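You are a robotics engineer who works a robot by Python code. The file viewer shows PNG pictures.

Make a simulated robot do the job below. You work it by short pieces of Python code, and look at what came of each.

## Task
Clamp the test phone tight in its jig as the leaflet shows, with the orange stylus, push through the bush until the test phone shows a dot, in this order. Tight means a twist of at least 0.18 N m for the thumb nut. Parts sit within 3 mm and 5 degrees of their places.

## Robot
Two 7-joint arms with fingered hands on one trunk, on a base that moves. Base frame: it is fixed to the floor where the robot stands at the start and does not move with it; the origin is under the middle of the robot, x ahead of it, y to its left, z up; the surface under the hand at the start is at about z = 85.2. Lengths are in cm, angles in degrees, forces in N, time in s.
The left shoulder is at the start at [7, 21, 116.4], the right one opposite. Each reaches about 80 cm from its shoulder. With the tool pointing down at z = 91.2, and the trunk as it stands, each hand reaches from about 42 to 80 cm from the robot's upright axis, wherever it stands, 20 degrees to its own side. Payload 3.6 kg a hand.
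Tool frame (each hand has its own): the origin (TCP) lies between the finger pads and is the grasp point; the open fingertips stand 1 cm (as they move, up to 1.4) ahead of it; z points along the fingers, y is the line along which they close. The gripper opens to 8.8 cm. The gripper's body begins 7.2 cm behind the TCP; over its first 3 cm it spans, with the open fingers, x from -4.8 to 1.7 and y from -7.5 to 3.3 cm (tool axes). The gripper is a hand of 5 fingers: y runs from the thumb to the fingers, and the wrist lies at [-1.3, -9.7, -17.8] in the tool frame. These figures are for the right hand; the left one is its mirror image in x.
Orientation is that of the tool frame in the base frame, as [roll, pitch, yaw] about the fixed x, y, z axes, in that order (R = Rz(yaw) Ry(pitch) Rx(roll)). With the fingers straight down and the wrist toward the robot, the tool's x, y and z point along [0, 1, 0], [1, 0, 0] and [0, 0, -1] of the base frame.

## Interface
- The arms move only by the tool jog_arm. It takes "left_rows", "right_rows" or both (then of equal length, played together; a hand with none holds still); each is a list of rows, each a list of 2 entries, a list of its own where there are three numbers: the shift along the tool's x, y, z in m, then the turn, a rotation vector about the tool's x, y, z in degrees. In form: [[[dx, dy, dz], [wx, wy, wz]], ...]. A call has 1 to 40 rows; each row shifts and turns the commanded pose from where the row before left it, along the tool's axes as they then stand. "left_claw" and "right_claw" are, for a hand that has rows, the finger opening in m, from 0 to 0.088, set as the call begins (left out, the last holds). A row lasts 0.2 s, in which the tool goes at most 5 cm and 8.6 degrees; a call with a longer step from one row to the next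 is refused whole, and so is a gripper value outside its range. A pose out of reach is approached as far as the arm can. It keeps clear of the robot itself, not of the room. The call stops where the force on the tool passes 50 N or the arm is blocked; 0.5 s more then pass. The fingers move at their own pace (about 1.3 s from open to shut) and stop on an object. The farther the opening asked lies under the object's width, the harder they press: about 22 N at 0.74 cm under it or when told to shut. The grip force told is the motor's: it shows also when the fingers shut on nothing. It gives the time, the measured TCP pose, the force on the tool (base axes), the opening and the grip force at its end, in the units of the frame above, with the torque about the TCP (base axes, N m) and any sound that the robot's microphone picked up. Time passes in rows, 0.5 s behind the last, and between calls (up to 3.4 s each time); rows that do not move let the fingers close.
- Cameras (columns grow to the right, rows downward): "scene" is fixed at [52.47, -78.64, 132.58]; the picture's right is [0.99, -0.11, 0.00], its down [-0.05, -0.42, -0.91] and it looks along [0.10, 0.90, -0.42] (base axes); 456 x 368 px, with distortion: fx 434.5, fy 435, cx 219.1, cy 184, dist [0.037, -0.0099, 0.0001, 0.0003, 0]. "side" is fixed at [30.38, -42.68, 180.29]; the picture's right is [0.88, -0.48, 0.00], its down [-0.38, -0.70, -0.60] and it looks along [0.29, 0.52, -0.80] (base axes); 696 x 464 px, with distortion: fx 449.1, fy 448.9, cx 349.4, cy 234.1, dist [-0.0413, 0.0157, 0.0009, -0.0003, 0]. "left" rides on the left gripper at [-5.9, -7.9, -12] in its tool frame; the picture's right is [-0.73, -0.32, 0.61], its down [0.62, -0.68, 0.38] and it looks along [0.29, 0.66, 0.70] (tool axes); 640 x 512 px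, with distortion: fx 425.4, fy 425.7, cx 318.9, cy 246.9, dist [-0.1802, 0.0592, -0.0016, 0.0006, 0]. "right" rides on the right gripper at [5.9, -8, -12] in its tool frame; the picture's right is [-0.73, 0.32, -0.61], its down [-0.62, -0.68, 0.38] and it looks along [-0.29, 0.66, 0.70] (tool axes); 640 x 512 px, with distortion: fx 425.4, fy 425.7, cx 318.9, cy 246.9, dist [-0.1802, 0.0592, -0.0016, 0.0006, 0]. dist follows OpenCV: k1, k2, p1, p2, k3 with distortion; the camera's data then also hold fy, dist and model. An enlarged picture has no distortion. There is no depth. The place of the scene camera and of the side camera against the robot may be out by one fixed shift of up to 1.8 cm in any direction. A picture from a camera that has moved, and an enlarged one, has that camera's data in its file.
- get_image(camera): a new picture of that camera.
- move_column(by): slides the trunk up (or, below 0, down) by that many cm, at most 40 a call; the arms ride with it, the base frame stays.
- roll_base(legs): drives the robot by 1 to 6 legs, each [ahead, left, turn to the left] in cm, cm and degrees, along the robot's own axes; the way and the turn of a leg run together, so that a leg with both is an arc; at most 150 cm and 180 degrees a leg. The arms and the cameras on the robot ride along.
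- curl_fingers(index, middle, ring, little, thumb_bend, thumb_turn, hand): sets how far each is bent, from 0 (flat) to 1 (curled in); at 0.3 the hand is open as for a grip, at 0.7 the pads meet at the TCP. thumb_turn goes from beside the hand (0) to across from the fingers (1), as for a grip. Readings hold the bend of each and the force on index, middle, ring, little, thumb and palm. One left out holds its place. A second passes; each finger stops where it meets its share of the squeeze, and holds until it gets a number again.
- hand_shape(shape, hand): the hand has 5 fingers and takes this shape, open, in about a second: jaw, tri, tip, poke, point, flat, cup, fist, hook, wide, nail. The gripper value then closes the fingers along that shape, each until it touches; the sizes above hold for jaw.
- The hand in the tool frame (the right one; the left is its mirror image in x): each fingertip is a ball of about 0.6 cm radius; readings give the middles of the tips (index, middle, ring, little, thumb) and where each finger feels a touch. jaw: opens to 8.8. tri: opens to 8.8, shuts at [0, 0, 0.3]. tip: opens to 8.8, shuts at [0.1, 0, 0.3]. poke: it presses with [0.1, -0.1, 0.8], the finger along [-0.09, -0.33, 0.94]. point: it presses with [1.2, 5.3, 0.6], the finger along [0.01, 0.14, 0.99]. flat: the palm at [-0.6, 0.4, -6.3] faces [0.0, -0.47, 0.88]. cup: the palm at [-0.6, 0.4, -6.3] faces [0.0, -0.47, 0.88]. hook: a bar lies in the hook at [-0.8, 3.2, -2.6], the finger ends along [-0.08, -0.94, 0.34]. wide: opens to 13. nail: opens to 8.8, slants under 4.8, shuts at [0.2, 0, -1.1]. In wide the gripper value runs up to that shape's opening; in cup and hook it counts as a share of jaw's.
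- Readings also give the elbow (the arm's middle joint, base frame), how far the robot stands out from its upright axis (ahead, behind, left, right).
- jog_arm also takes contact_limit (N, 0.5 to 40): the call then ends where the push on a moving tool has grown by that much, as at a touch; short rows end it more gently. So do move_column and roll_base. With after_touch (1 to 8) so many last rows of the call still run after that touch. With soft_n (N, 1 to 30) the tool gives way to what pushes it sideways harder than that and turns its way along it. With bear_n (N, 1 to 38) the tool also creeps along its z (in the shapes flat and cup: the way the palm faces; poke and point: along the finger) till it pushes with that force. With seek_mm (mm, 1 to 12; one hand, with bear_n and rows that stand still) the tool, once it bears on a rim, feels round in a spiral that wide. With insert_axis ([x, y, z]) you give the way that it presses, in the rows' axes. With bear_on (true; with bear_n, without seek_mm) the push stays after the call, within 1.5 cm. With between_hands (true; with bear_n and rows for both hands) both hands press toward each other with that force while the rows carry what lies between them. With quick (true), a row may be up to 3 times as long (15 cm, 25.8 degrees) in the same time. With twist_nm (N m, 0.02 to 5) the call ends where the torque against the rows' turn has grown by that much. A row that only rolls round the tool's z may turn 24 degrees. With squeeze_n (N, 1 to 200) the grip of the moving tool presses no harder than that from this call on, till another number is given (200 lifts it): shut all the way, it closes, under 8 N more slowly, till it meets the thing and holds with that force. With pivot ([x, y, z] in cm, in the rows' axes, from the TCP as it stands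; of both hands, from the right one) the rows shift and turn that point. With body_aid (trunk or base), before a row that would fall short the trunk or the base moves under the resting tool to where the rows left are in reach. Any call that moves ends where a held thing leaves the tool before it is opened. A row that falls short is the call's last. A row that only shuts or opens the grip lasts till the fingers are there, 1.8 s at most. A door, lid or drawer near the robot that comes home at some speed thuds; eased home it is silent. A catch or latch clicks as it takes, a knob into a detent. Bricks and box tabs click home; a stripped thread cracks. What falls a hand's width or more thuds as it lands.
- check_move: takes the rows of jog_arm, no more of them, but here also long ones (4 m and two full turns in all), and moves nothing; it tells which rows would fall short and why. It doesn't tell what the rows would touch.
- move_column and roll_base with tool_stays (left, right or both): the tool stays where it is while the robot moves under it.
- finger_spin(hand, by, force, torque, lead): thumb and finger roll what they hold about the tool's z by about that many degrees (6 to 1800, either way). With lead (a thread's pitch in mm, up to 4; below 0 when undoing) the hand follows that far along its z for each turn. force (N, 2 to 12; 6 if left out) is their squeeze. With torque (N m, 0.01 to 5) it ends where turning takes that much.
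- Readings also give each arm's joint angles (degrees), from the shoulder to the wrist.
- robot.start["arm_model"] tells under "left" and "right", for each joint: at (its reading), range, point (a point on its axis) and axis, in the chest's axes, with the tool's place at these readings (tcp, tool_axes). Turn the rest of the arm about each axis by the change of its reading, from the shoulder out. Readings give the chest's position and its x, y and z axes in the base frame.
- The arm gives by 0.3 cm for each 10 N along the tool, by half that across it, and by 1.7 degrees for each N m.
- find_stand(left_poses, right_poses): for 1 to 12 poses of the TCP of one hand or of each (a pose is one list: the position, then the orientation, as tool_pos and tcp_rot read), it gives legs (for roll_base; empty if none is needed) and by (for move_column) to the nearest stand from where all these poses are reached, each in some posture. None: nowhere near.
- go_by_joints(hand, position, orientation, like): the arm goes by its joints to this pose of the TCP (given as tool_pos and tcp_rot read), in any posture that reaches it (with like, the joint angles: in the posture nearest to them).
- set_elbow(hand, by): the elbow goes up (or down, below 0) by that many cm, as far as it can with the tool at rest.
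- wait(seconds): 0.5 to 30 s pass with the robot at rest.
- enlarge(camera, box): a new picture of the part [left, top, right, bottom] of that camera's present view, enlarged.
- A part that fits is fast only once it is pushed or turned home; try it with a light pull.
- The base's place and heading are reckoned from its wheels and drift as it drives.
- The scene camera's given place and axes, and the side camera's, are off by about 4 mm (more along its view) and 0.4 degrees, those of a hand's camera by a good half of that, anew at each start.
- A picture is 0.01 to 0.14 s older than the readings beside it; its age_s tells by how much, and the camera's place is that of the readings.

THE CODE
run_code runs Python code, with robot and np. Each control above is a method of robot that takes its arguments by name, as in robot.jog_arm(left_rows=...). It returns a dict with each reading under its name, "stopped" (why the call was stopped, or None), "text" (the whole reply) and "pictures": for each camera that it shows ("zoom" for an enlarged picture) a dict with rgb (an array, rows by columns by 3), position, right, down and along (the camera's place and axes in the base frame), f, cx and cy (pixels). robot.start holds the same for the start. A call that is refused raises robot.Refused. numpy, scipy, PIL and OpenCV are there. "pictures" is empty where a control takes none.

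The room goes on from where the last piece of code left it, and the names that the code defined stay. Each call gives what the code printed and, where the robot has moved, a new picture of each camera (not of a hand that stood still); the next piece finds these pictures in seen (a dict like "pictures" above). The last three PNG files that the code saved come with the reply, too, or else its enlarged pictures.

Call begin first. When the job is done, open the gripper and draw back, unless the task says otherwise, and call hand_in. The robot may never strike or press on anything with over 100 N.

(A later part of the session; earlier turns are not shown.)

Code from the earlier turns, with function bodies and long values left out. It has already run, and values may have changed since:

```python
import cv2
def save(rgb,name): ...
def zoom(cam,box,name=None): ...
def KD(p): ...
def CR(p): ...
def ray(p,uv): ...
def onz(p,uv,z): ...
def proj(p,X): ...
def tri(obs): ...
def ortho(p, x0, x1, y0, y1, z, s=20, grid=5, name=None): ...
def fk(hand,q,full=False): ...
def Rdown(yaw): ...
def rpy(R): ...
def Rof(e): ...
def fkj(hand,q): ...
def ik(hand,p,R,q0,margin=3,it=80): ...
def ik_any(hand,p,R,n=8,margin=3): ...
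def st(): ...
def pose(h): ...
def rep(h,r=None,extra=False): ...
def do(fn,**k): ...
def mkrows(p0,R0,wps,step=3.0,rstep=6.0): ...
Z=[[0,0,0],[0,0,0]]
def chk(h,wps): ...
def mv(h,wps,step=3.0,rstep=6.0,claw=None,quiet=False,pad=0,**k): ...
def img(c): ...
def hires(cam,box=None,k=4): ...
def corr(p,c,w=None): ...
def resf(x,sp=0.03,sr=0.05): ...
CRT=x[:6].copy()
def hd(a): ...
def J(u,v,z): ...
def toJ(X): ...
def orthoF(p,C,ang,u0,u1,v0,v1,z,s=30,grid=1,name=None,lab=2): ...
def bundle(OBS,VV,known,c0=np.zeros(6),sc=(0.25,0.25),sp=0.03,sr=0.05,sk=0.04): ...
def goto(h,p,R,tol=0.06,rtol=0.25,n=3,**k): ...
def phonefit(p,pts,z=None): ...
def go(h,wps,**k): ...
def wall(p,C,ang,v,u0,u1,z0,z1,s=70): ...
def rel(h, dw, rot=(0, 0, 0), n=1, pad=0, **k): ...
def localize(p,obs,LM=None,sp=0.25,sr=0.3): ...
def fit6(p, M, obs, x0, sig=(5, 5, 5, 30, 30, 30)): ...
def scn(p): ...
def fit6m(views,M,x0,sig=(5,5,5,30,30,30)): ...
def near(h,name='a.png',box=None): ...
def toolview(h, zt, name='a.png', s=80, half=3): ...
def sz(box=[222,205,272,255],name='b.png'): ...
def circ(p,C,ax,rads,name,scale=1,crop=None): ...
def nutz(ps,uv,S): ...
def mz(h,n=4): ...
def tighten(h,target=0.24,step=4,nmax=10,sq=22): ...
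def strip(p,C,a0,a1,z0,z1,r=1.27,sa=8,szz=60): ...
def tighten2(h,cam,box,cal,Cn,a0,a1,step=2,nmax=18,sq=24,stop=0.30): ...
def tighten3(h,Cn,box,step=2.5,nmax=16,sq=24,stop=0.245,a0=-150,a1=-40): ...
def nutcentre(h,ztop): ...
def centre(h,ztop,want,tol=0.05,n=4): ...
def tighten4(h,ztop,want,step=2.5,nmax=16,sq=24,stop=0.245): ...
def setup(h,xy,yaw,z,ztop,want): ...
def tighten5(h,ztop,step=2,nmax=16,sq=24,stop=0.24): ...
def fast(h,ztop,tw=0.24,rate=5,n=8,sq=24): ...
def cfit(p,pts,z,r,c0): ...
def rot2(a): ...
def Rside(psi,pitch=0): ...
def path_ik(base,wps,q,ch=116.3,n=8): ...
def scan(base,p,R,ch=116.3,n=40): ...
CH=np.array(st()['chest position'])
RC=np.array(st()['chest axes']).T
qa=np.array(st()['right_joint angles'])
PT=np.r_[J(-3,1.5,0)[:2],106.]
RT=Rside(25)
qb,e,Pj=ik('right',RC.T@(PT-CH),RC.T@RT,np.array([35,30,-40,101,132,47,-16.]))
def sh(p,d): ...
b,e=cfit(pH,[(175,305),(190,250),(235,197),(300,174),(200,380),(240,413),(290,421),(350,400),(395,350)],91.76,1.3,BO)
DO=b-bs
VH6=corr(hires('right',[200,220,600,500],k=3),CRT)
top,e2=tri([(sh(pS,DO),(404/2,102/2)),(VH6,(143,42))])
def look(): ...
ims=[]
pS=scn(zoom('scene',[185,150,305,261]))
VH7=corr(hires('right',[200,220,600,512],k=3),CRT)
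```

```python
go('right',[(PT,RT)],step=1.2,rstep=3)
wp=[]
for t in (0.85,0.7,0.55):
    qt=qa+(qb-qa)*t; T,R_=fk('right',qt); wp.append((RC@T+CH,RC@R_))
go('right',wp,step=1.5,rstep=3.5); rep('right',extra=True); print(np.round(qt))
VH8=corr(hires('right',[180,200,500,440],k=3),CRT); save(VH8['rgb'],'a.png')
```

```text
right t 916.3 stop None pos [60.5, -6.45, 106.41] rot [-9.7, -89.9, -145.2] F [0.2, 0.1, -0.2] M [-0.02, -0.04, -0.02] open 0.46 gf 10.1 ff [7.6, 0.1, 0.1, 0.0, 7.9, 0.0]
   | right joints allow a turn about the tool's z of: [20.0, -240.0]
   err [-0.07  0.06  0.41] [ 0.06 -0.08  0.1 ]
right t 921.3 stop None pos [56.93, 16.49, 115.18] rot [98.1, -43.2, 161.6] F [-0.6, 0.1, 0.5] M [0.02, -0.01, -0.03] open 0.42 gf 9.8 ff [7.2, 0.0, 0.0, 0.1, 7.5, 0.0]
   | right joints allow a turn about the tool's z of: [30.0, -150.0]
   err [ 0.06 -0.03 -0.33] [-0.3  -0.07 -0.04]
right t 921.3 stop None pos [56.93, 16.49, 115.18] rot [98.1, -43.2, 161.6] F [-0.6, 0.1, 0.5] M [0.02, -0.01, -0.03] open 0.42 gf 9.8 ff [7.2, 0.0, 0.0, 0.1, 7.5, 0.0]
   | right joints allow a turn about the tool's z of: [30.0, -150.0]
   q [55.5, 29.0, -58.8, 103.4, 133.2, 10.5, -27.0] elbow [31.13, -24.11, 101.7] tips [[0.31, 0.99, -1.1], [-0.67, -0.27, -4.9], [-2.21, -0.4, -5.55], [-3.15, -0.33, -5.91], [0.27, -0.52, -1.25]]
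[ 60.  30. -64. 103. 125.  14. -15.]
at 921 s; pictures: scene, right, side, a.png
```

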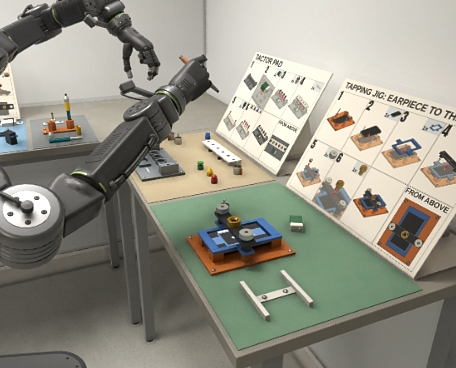

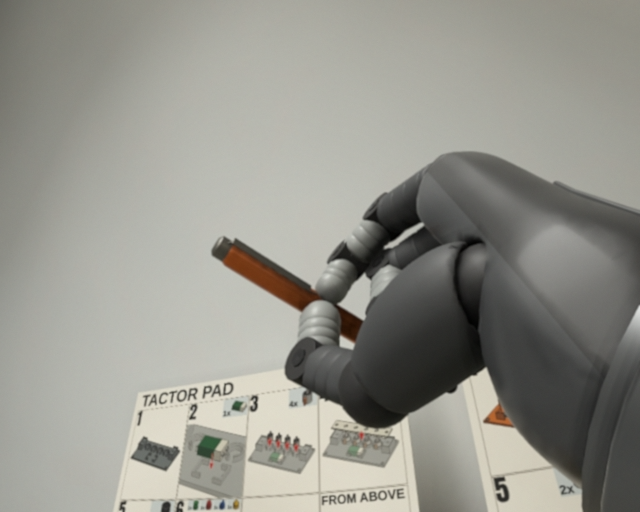

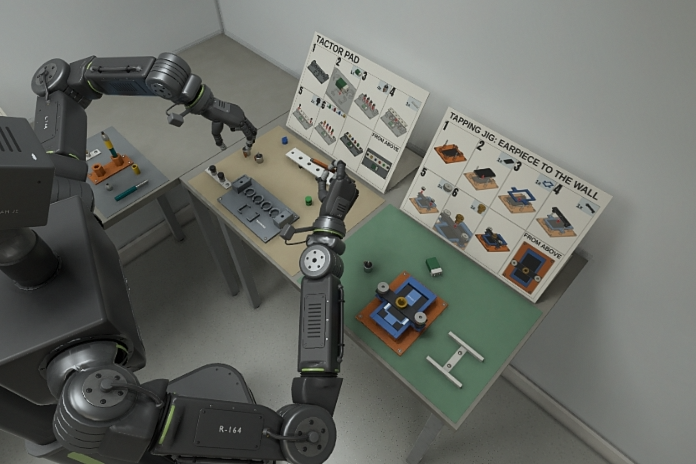

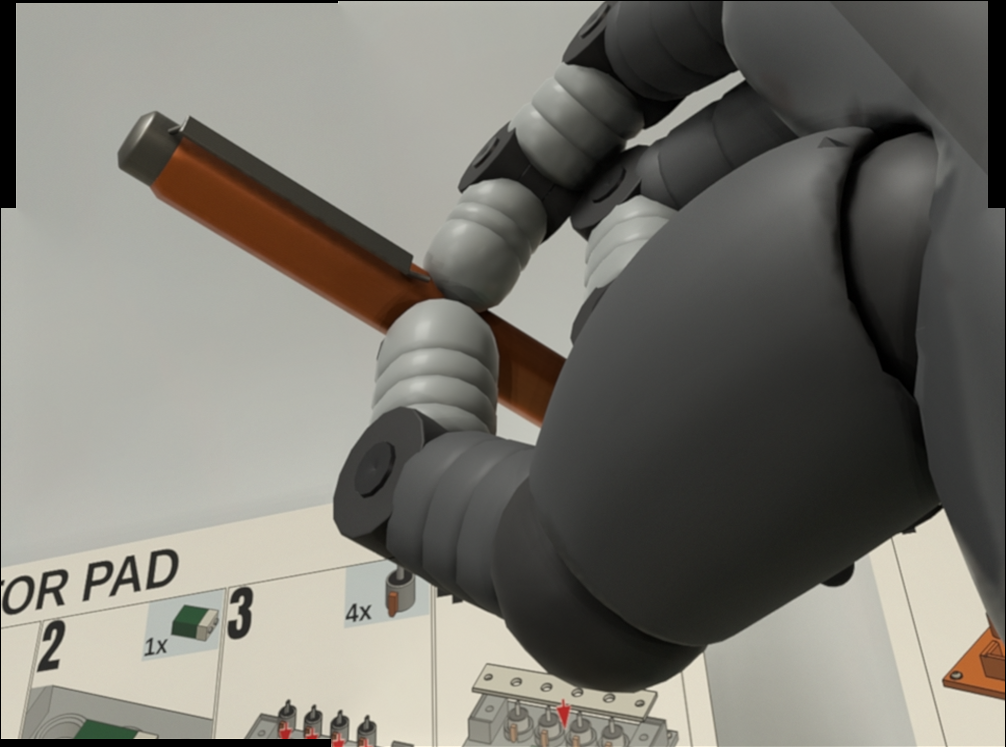

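```python
qt=qa+(qb-qa)*0.33; T,R_=fk('right',qt); T=RC@T+CH; R_=RC@R_
r=do('go_by_joints',hand='right',position=T.tolist(),orientation=[float(x) for x in rpy(R_)],like=qt.tolist()); rep('right',extra=True)
wp=[]
for t in (0.16,0.0):
    qt=qa+(qb-qa)*t; T,R_=fk('right',qt); wp.append((RC@T+CH,RC@R_))
wp[-1]=(np.array([59.0,9.0,99.0]),Rdown(53))
go('right',wp,step=2.0,rstep=5); rep('right',extra=True)
VH9=corr(hires('right',[180,200,500,440],k=3),CRT); save(VH9['rgb'],'a.png')
pS=scn(zoom('scene',[175,120,265,195])); save(cv2.resize(pS['rgb'],None,fx=2,fy=2,interpolation=cv2.INTER_CUBIC),'b.png')
```

```text
right t 922.6 stop None pos [54.86, 19.81, 109.46] rot [130.6, -27.0, 158.3] F [-0.4, 1.2, -0.1] M [0.01, 0.0, 0.0] open 0.4 gf 9.8 ff [7.1, 0.0, 0.0, 0.0, 7.5, 0.1]
   q [76.7, 30.6, -79.3, 95.7, 119.9, -10.5, -13.7] elbow [34.75, -24.59, 110.6] tips [[0.26, 0.89, -1.04], [-0.67, -0.27, -4.9], [-2.21, -0.4, -5.55], [-3.15, -0.33, -5.91], [0.27, -0.52, -1.25]]
right t 925.5 stop None pos [59.08, 9.02, 98.87] rot [-179.7, 0.0, 143.0] F [-1.5, 0.5, 0.2] M [0.0, 0.0, 0.0] open 0.37 gf 10.6 ff [7.7, 0.1, 0.0, 0.1, 7.9, 0.0]
   | right joints allow a turn about the tool's z of: [120.0, -60.0]
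   err [ 0.08  0.02 -0.13] [-0.24  0.18  0.  ]
right t 925.5 stop None pos [59.08, 9.02, 98.87] rot [-179.7, 0.0, 143.0] F [-1.5, 0.5, 0.2] M [0.0, 0.0, 0.0] open 0.37 gf 10.6 ff [7.7, 0.1, 0.0, 0.1, 7.9, 0.0]
   | right joints allow a turn about the tool's z of: [120.0, -60.0]
   q [102.8, 25.0, -108.6, 85.1, 99.7, -41.5, 5.2] elbow [35.85, -22.1, 122.17] tips [[0.26, 0.89, -1.04], [-0.67, -0.27, -4.9], [-2.21, -0.4, -5.55], [-3.15, -0.33, -5.91], [0.27, -0.52, -1.25]]
at 925 s; pictures: scene, right, side, a.png, b.png
```

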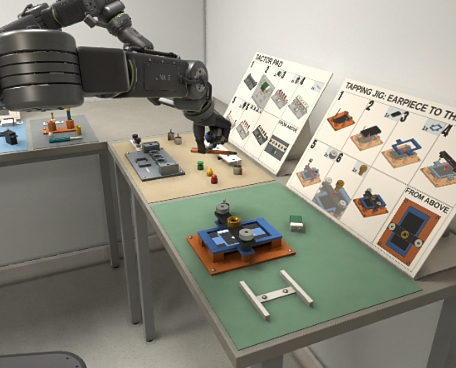

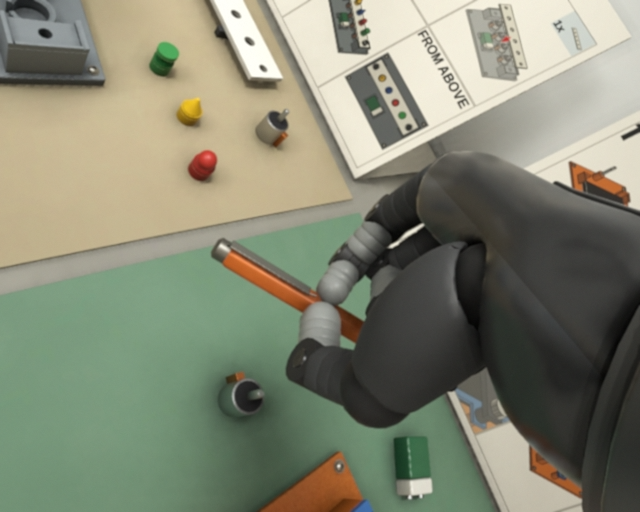

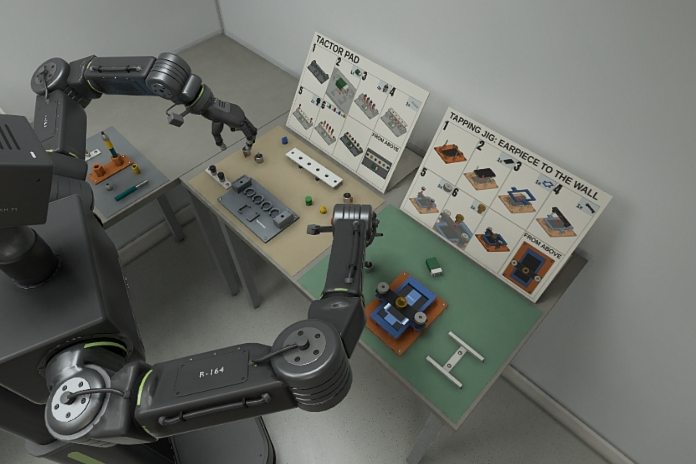

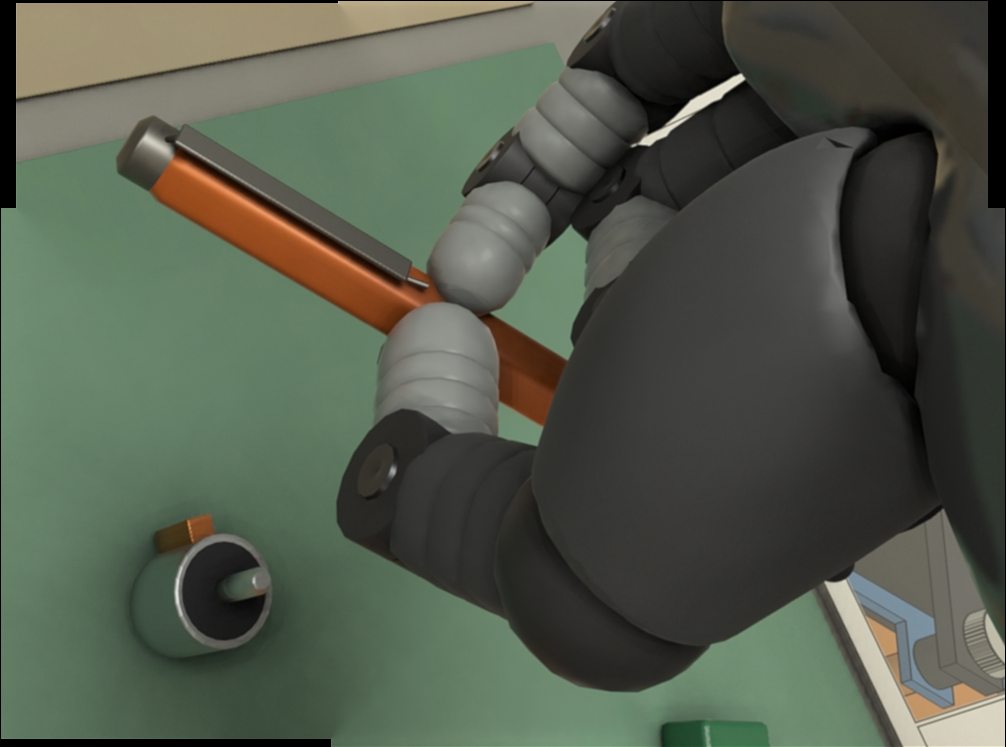

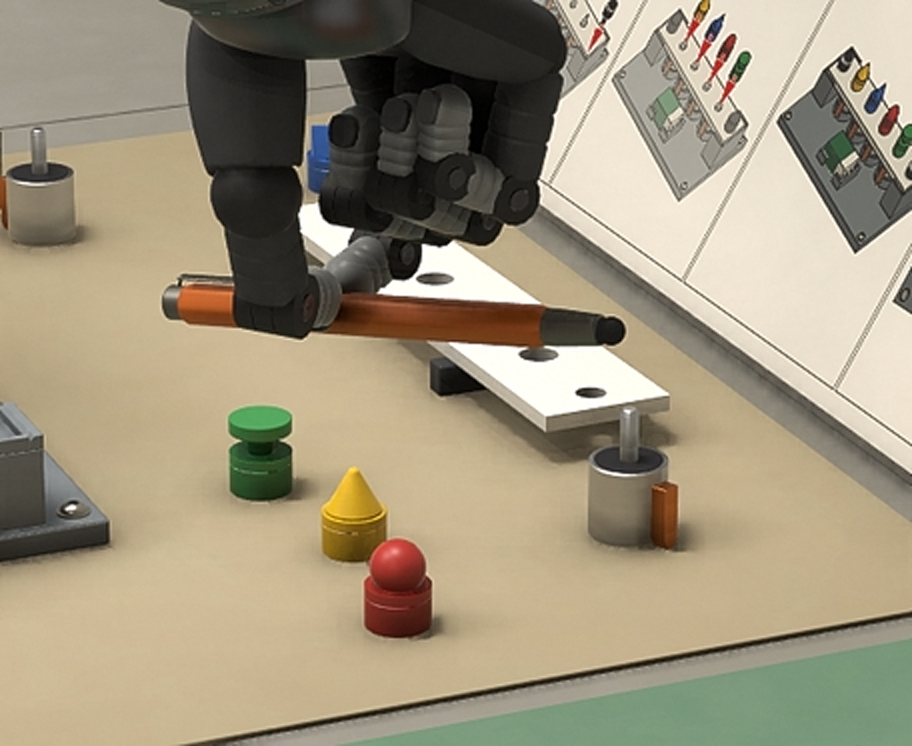

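```python
p=corr(hires('right',[0,150,460,512],k=2),CRT)
orthoF(p,[0,0],0,44,70,-2,22,85.25,s=30,grid=1,lab=2,name='a.png')
P,R=pose('right')
tip,e1=tri([(sh(pS,DO),(610/2,330/2)),(VH9,(833,560))]); top,e2=tri([(sh(pS,DO),(166/2,301/2)),(VH9,(130,147))])
print('tipball tool',R.T@(tip-P),e1,'top',R.T@(top-P),e2,np.linalg.norm(top-tip))
```

```text
tipball tool [-6.3   0.99 -1.44] [0.12 0.12] top [ 4.49  0.04 -0.27] [0.07 0.07] 10.897172585174518
at 925 s; pictures: a.png
```

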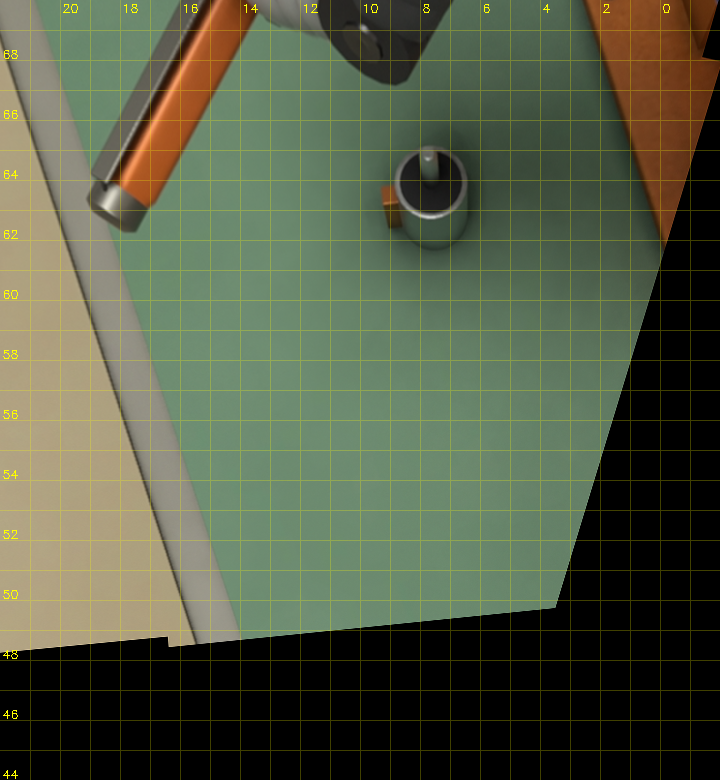

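```python
RR=Rdown(58)
go('right',[(np.array([54.0,10.2,92.0]),RR),(np.array([53.4,10.2,86.6]),RR)],step=1.8,rstep=3)
r=rel('right',[0,0,-1.8],n=8,contact_limit=2.5); rep('right',extra=True)
q=toolview('right',pose('right')[0][2]-85.73,name='a.png',s=60,half=5)
pS=scn(zoom('scene',[165,175,235,231])); save(cv2.resize(pS['rgb'],None,fx=2,fy=2,interpolation=cv2.INTER_CUBIC),'b.png')
```

```text
right t 927.8 stop None pos [53.36, 10.24, 86.51] rot [-179.9, -0.1, 148.1] F [-0.2, 0.7, 0.0] M [-0.04, -0.02, 0.01] open 0.36 gf 10.6 ff [8.0, 0.0, 0.1, 0.0, 8.2, 0.0]
   | right joints allow a turn about the tool's z of: [0.0, 0.0]
   err [-0.04  0.04 -0.09] [-0.03  0.14  0.1 ]
right t 929.5 stop stopped in row 6 (right hand): the held thing left the tool; the commanded pose is now the measured one pos [53.38, 10.28, 85.74] rot [-179.9, -0.1, 148.1] F [-0.7, -0.2, -0.5] M [0.02, -0.01, 0.03] open 0.02 gf 10.4 ff [0.0, 0.0, 0.1, 0.0, 0.1, 0.0]
   | right joints allow a turn about the tool's z of: [0.0, 0.0]
   | stopped in row 6 (right hand): the held thing left the tool; the commanded pose is now the measured one
right t 929.5 stop stopped in row 6 (right hand): the held thing left the tool; the commanded pose is now the measured one pos [53.38, 10.28, 85.74] rot [-179.9, -0.1, 148.1] F [-0.7, -0.2, -0.5] M [0.02, -0.01, 0.03] open 0.02 gf 10.4 ff [0.0, 0.0, 0.1, 0.0, 0.1, 0.0]
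   | right joints allow a turn about the tool's z of: [0.0, 0.0]
   | stopped in row 6 (right hand): the held thing left the tool; the commanded pose is now the measured one
   q [93.7, 24.2, -118.6, 93.2, 79.7, -26.7, 18.5] elbow [36.35, -21.51, 116.69] tips [[0.31, 0.66, -1.11], [-0.67, -0.27, -4.9], [-2.21, -0.4, -5.55], [-3.15, -0.33, -5.91], [0.18, -0.07, -1.37]]
at 929 s; pictures: scene, right, side, a.png, b.png
```

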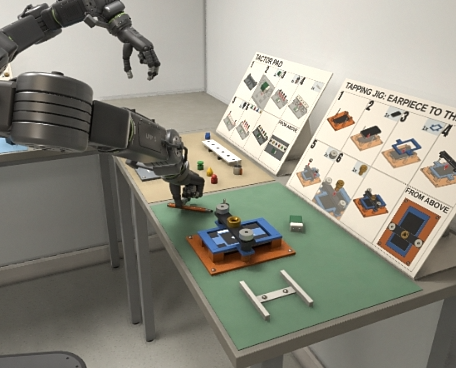

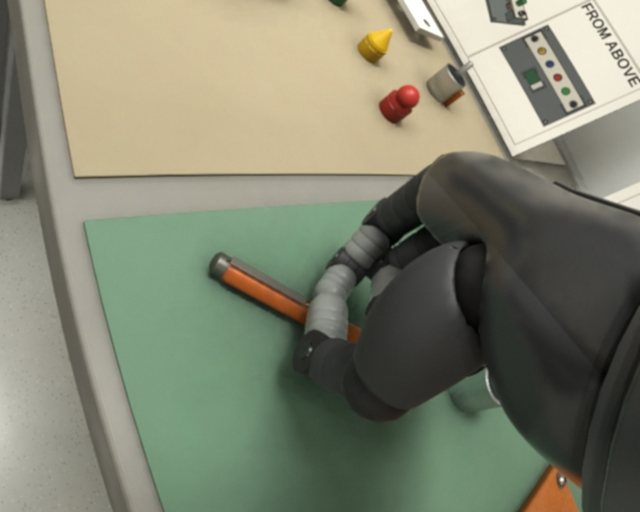

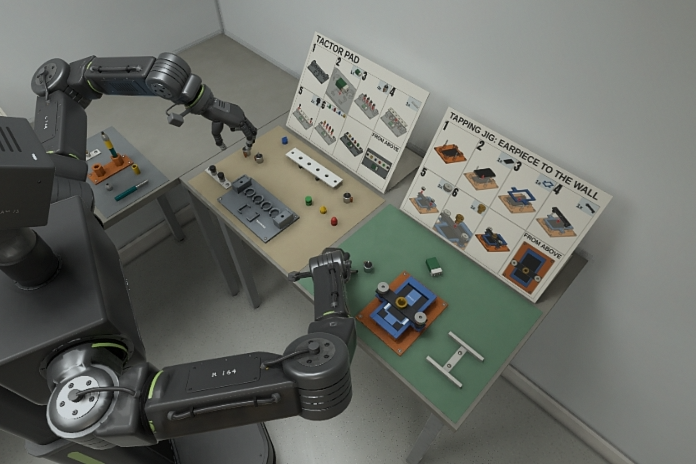

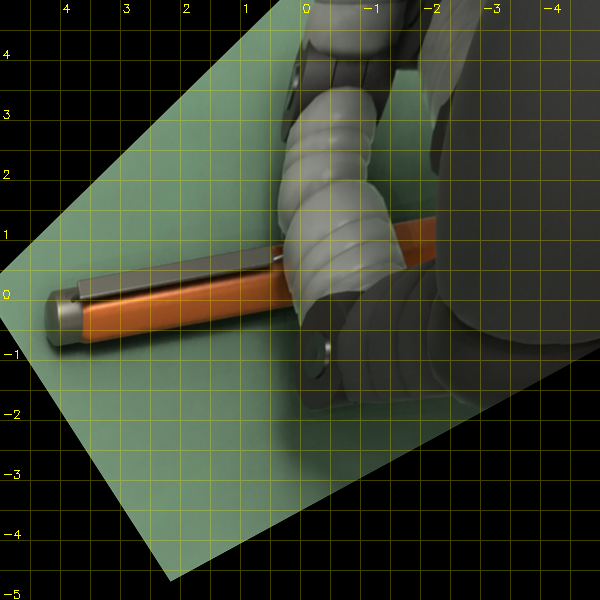

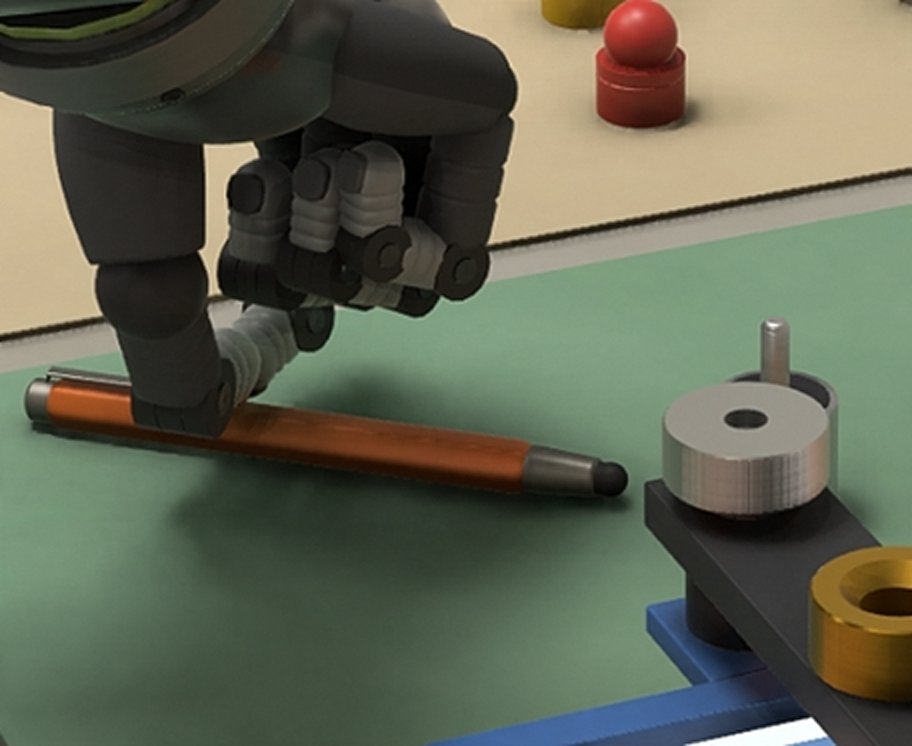

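```python
rel('right',[0,0,5],n=5,right_claw=0.021)
rep('right',extra=True)
p=corr(hires('right',[80,200,480,500],k=3),CRT); save(p['rgb'],'a.png'); VS4=p
orthoF(p,[53.4,10.3],-22,-6,8,-5,5,85.71,s=55,grid=1,lab=1,name='b.png')
pS=scn(zoom('scene',[160,175,230,231])); save(cv2.resize(pS['rgb'],None,fx=2,fy=2,interpolation=cv2.INTER_CUBIC),'c.png')
```

```text
right t 931.0 stop None pos [53.3, 10.1, 90.64] rot [-179.9, -0.1, 148.1] F [0.1, -0.4, -0.7] M [0.01, -0.01, -0.04] open 2.05 gf 0.1 ff [0.0, 0.1, 0.0, 0.0, 0.0, 0.0]
   | right joints allow a turn about the tool's z of: [0.0, 0.0]
right t 931.0 stop None pos [53.3, 10.1, 90.64] rot [-179.9, -0.1, 148.1] F [0.1, -0.4, -0.7] M [0.01, -0.01, -0.04] open 2.05 gf 0.1 ff [0.0, 0.1, 0.0, 0.0, 0.0, 0.0]
   | right joints allow a turn about the tool's z of: [0.0, 0.0]
   q [98.5, 26.4, -115.4, 96.7, 84.8, -31.5, 16.3] elbow [35.79, -22.29, 119.29] tips [[0.15, 1.6, -1.01], [-0.67, -0.32, -4.0], [-2.15, -0.61, -4.62], [-3.14, -0.7, -5.14], [0.15, -1.73, -1.14]]
at 931 s; pictures: scene, right, side, a.png, b.png, c.png
```

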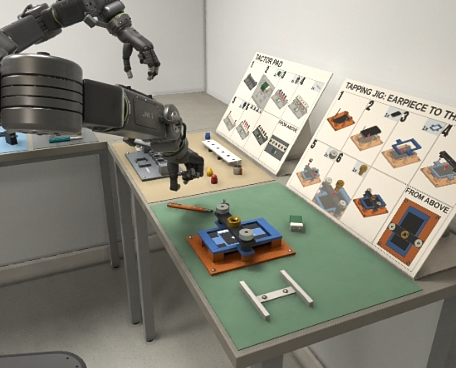

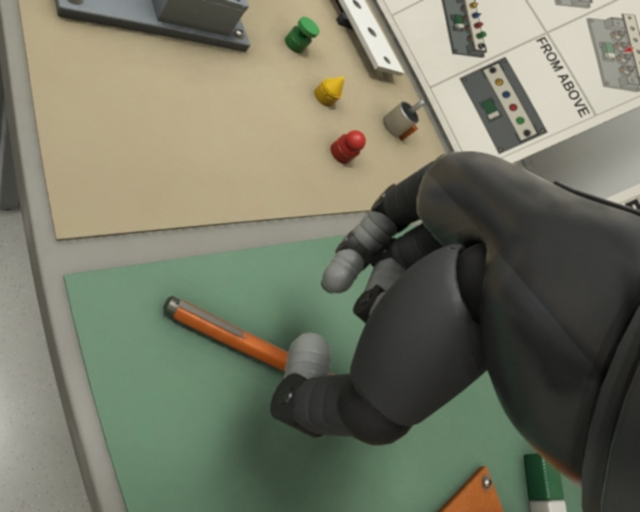

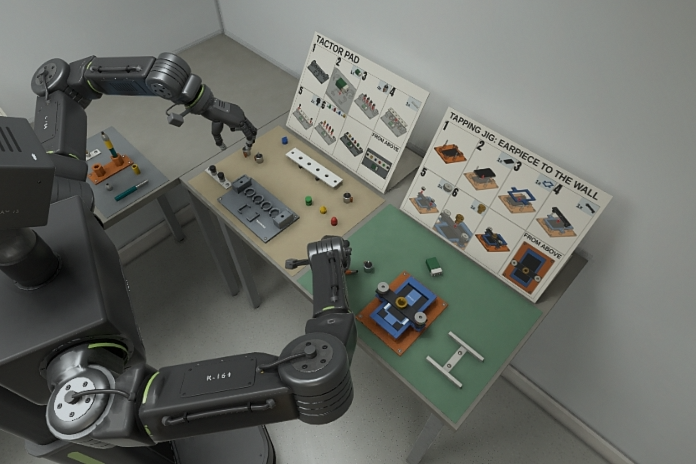

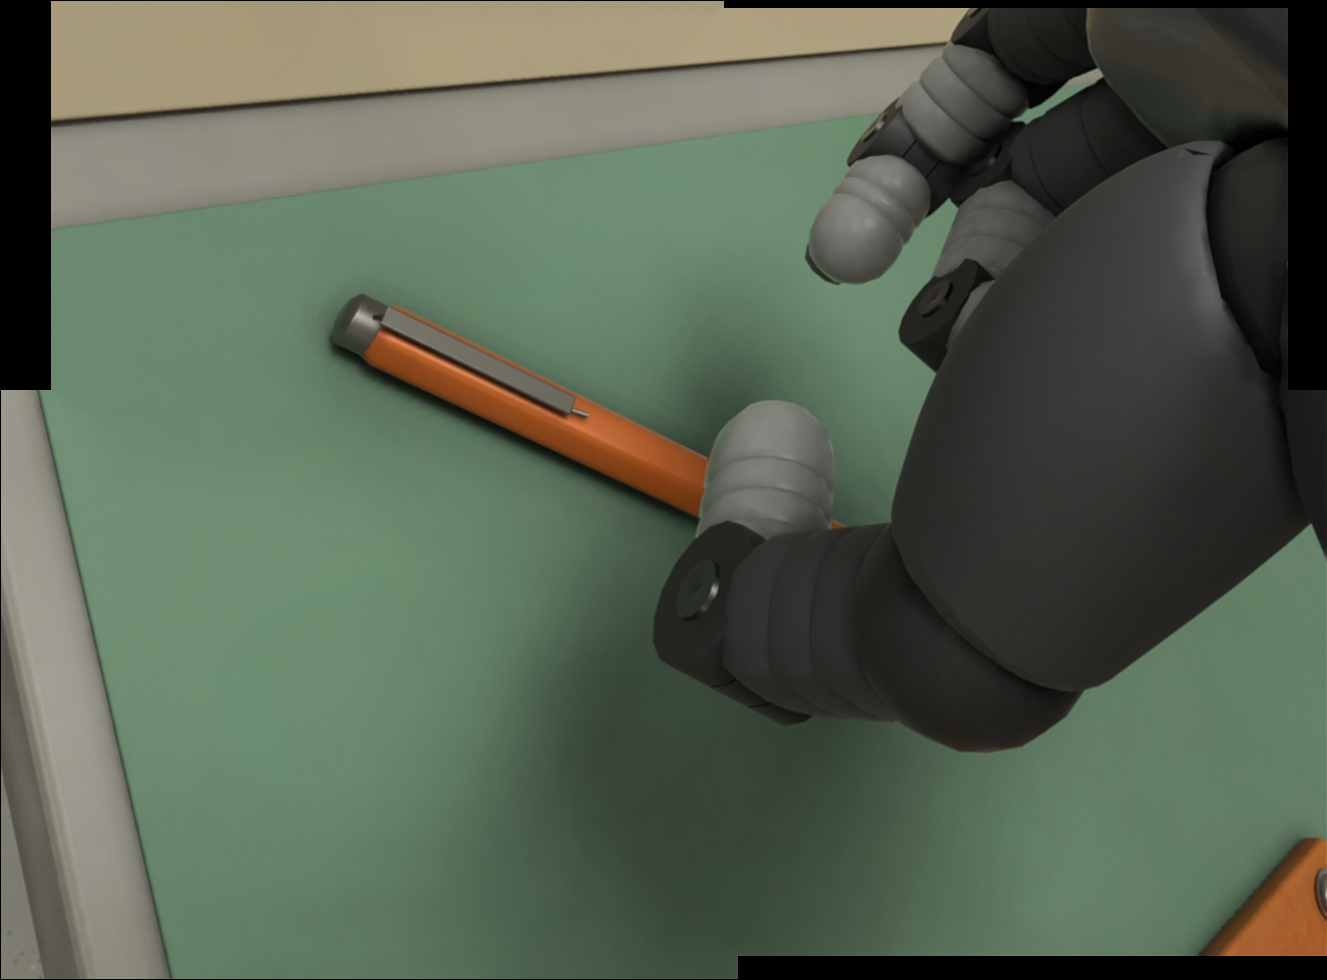

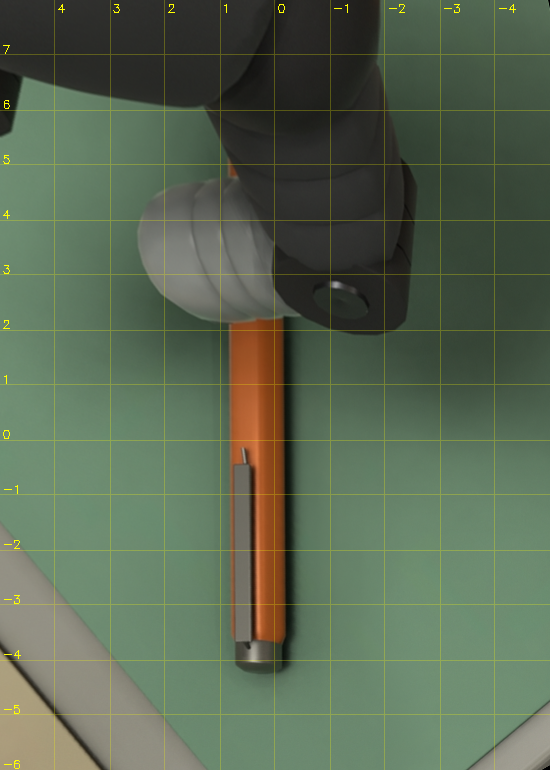

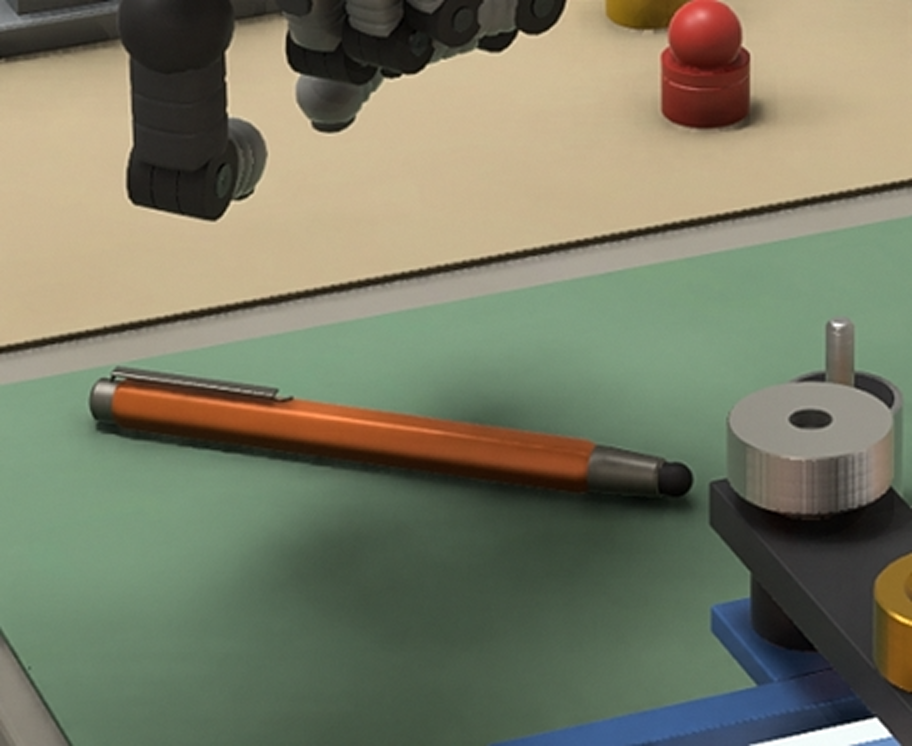

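```python
A=-21.7; RR=Rdown(A+90); G3=np.array([53.4,10.3,0])+1.4*hd(A)+0.38*hd(A+90)
goto('right',np.r_[G3[:2],87.0],RR,step=0.8,n=1)
goto('right',np.r_[G3[:2],85.3],RR,step=0.4,contact_limit=2.5,n=1)
r=rel('right',[0,0,-0.9],n=6,contact_limit=2.5)
do('jog_arm',right_rows=[Z]*3,bear_n=3); rep('right',extra=True)
q=toolview('right',pose('right')[0][2]-85.73,name='a.png',s=60,half=6)
do('jog_arm',right_rows=[Z]*5,right_claw=0.0,squeeze_n=6,bear_n=3); rep('right',extra=True)
PG3,RG3=pose('right')
rel('right',[0,0,1.0],n=2); rep('right',extra=True)
VH10=corr(hires('right',[180,200,500,440],k=3),CRT); save(VH10['rgb'],'b.png')
pS=scn(zoom('scene',[160,175,230,231])); save(cv2.resize(pS['rgb'],None,fx=2,fy=2,interpolation=cv2.INTER_CUBIC),'c.png')
```

```text
right t 933.1 stop None pos [54.84, 10.27, 86.89] rot [179.9, 0.0, 158.2] F [-0.1, 0.8, -0.3] M [0.02, 0.01, 0.03] open 2.05 gf 0.0 ff [0.0, 0.0, 0.0, 0.0, 0.0, 0.0]
   | right joints allow a turn about the tool's z of: [0.0, -60.0]
   err [-0.    0.13 -0.11] [ 0.09 -0.04 -0.1 ]
right t 935.1 stop None pos [54.86, 10.14, 85.36] rot [179.9, 0.0, 158.2] F [0.3, -0.8, 0.5] M [0.0, 0.0, 0.01] open 2.05 gf 0.0 ff [0.0, 0.0, 0.0, 0.1, 0.0, 0.1]
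   | right joints allow a turn about the tool's z of: [0.0, -60.0]
   err [0.02 0.   0.06] [ 0.09 -0.04 -0.1 ]
right t 937.1 stop stopped in row 6 (right hand): the force on the tool changed by as much as was asked; the commanded pose now lies on the row's line, as far along as the tool got pos [54.75, 10.21, 84.82] rot [179.9, 0.0, 158.2] F [-0.8, -0.4, 0.3] M [0.02, -0.02, 0.01] open 2.11 gf 0.0 ff [0.6, 0.0, 0.1, 0.1, 0.0, 0.0]
   | right joints allow a turn about the tool's z of: [0.0, -60.0]
   | stopped in row 6 (right hand): the force on the tool changed by as much as was asked; the commanded pose now lies on the row's line, as far along as the tool got
right t 937.8 stop None pos [54.93, 10.25, 84.79] rot [179.9, 0.0, 158.2] F [1.0, 0.1, 3.2] M [0.04, 0.02, -0.02] open 2.21 gf 0.0 ff [2.5, 0.0, 0.0, 0.0, 0.0, 0.0]
   | right joints allow a turn about the tool's z of: [0.0, -60.0]
   q [87.0, 23.8, -111.7, 83.9, 98.8, -30.3, -14.3] elbow [36.34, -21.32, 114.03] tips [[0.2, 1.71, -1.08], [-0.67, -0.32, -4.0], [-2.15, -0.61, -4.62], [-3.14, -0.7, -5.14], [0.15, -1.73, -1.14]]
right t 939.5 stop None pos [54.86, 10.11, 84.77] rot [179.9, 0.0, 158.2] F [0.5, -0.2, 2.9] M [0.03, 0.01, 0.01] open 0.58 gf 5.0 ff [5.3, 0.1, 0.0, 0.1, 3.8, 0.0]
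   | right joints allow a turn about the tool's z of: [0.0, -60.0]
   q [87.0, 23.9, -111.7, 83.9, 98.9, -30.4, -14.4] elbow [36.22, -21.14, 113.85] tips [[0.39, 0.66, -1.14], [-0.71, -0.22, -4.52], [-2.07, -0.56, -4.97], [-2.99, -0.68, -5.5], [0.23, -1.06, -1.17]]
right t 940.5 stop None pos [54.73, 10.2, 85.57] rot [180.0, 0.0, 158.2] F [0.0, -0.4, -0.6] M [0.01, -0.01, 0.01] open 0.43 gf 6.0 ff [4.7, 0.1, 0.1, 0.0, 4.4, 0.0]
   | right joints allow a turn about the tool's z of: [0.0, -60.0]
right t 940.5 stop None pos [54.73, 10.2, 85.57] rot [180.0, 0.0, 158.2] F [0.0, -0.4, -0.6] M [0.01, -0.01, 0.01] open 0.43 gf 6.0 ff [4.7, 0.1, 0.1, 0.0, 4.4, 0.0]
   | right joints allow a turn about the tool's z of: [0.0, -60.0]
   q [88.0, 24.3, -111.4, 84.9, 98.7, -31.1, -13.6] elbow [36.18, -21.36, 114.54] tips [[0.43, 0.65, -1.16], [-0.65, -0.2, -4.82], [-2.2, -0.47, -5.37], [-3.1, -0.43, -5.74], [0.23, -1.03, -1.27]]
at 941 s; pictures: scene, right, side, a.png, b.png, c.png
```

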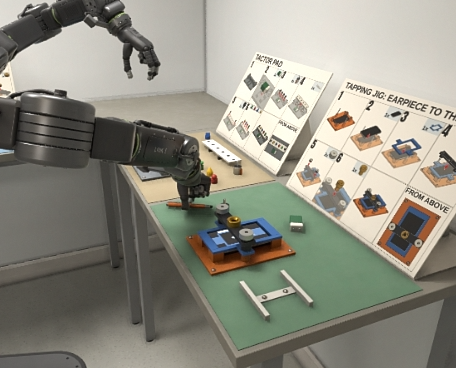

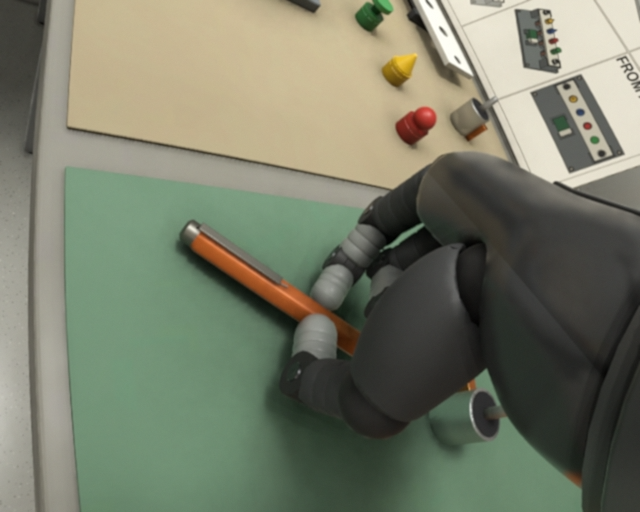

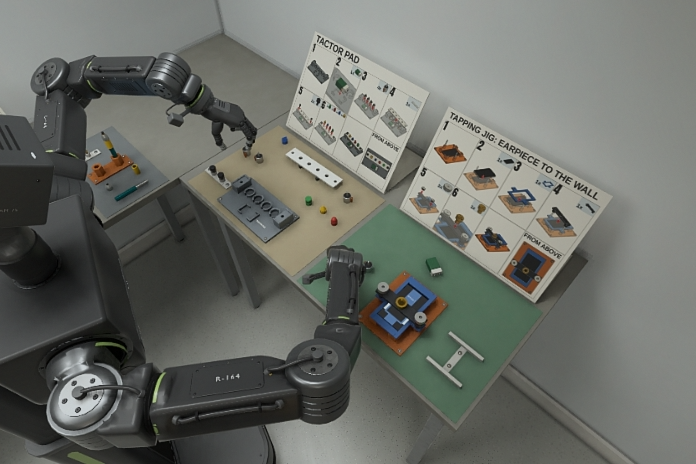

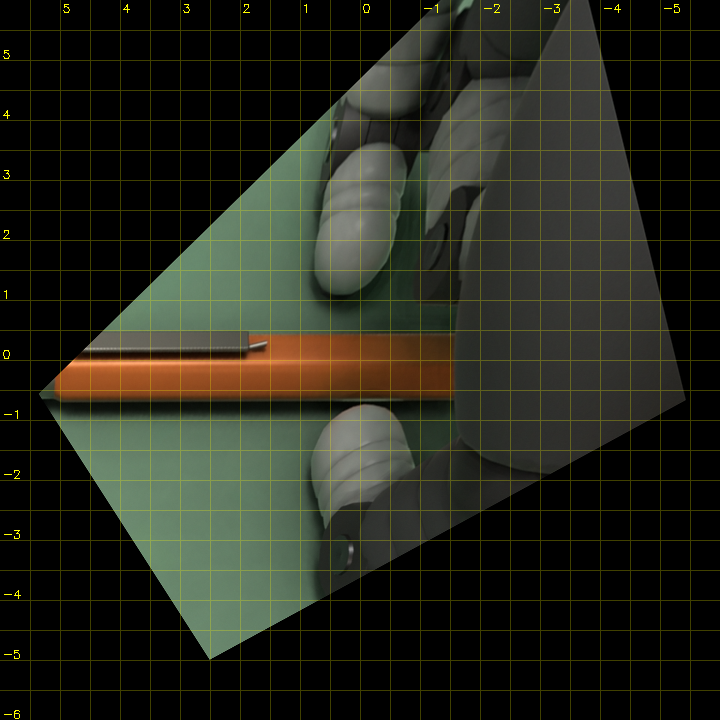

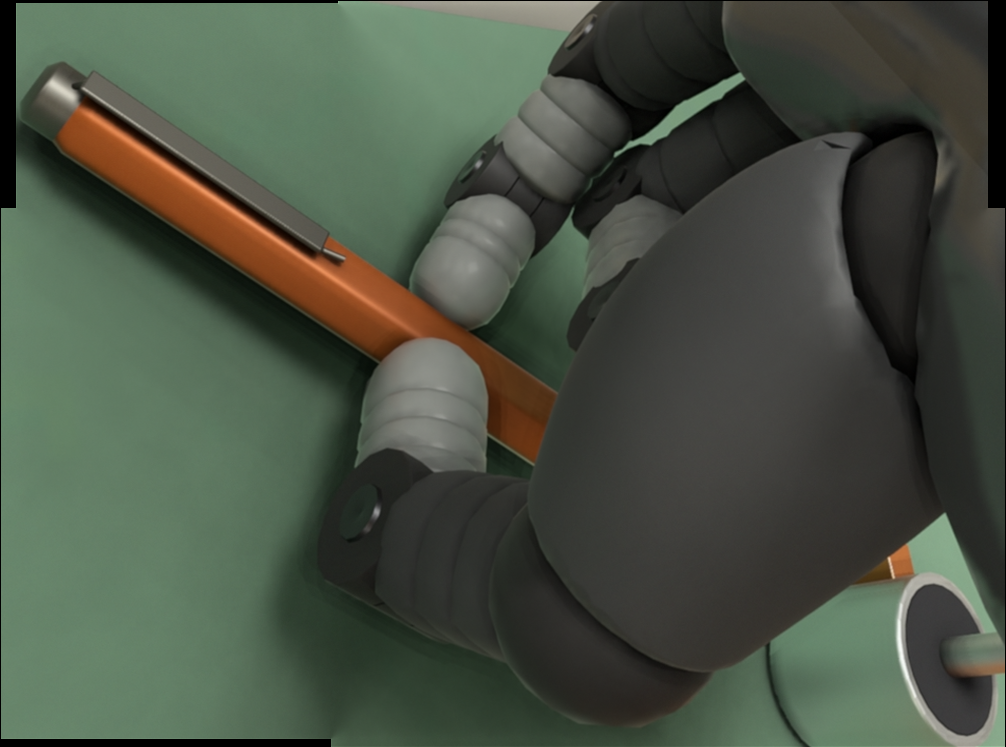

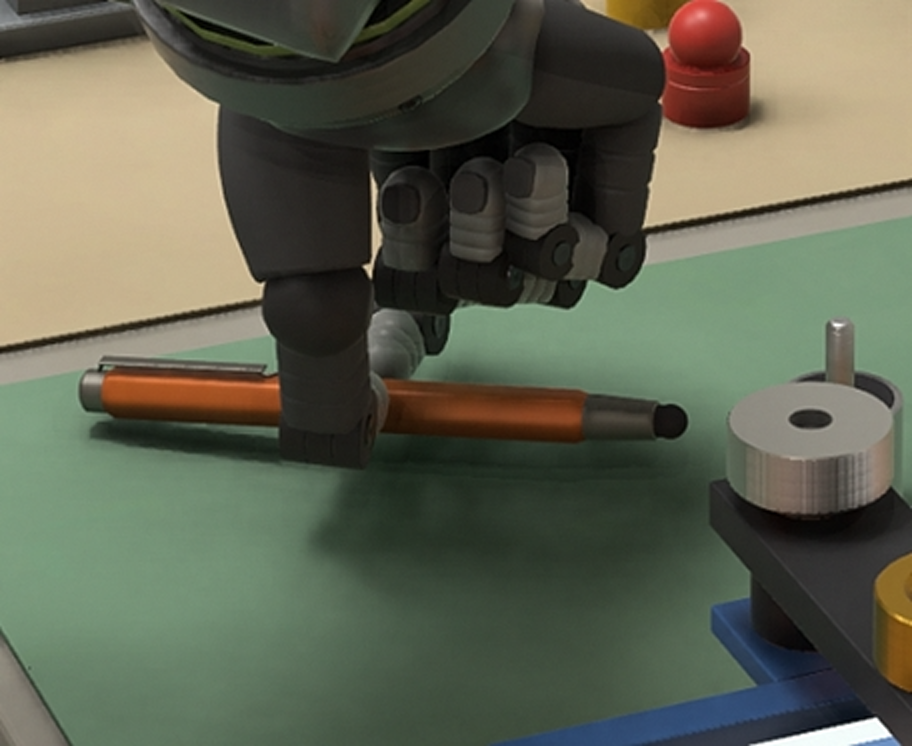

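```python
pa=zoom('right',[270,265,370,345])
do('wait',seconds=6); rep('right',extra=True)
pb=zoom('right',[270,265,370,345])
rel('right',[0,0,0.6],rot=(0,0,-15),n=3); rel('right',[0,0,-0.0],rot=(0,0,15),n=3); rep('right',extra=True)
pc=zoom('right',[270,265,370,345])
save(np.hstack([cv2.resize(x['rgb'],(480,384),interpolation=cv2.INTER_AREA) for x in (pa,pb,pc)]),'a.png')
```

```text
right t 946.5 stop None pos [54.72, 10.2, 85.57] rot [179.9, 0.0, 158.2] F [-0.1, -0.7, 0.0] M [-0.01, 0.0, -0.02] open 0.38 gf 6.5 ff [4.7, 0.1, 0.0, 0.0, 4.4, 0.0]
   q [88.0, 24.3, -111.4, 84.9, 98.7, -31.1, -13.6] elbow [36.18, -21.36, 114.54] tips [[0.41, 0.6, -1.14], [-0.65, -0.2, -4.82], [-2.03, -0.46, -5.37], [-3.07, -0.44, -5.89], [0.26, -1.01, -1.13]]
right t 947.7 stop None pos [54.77, 10.09, 86.17] rot [179.9, 0.5, 143.4] F [-0.2, 0.6, -1.1] M [0.01, -0.02, -0.02] open 0.38 gf 5.7 ff [4.5, 0.0, 0.0, 0.0, 4.3, 0.0]
   | right joints allow a turn about the tool's z of: [0.0, 0.0]
right t 948.7 stop None pos [54.78, 10.14, 86.16] rot [179.8, 0.2, 158.5] F [-0.1, 0.4, -0.3] M [0.03, 0.0, -0.03] open 0.37 gf 5.7 ff [4.6, 0.0, 0.0, 0.1, 4.3, 0.0]
   | right joints allow a turn about the tool's z of: [0.0, -60.0]
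right t 948.7 stop None pos [54.78, 10.14, 86.16] rot [179.8, 0.2, 158.5] F [-0.1, 0.4, -0.3] M [0.03, 0.0, -0.03] open 0.37 gf 5.7 ff [4.6, 0.0, 0.0, 0.1, 4.3, 0.0]
   | right joints allow a turn about the tool's z of: [0.0, -60.0]
   q [90.1, 24.3, -112.5, 85.7, 100.8, -30.9, -14.2] elbow [36.19, -21.51, 114.87] tips [[0.41, 0.6, -1.14], [-0.65, -0.2, -4.82], [-2.03, -0.46, -5.37], [-3.07, -0.44, -5.89], [0.26, -1.01, -1.13]]
at 949 s; pictures: scene, right, side, a.png
```

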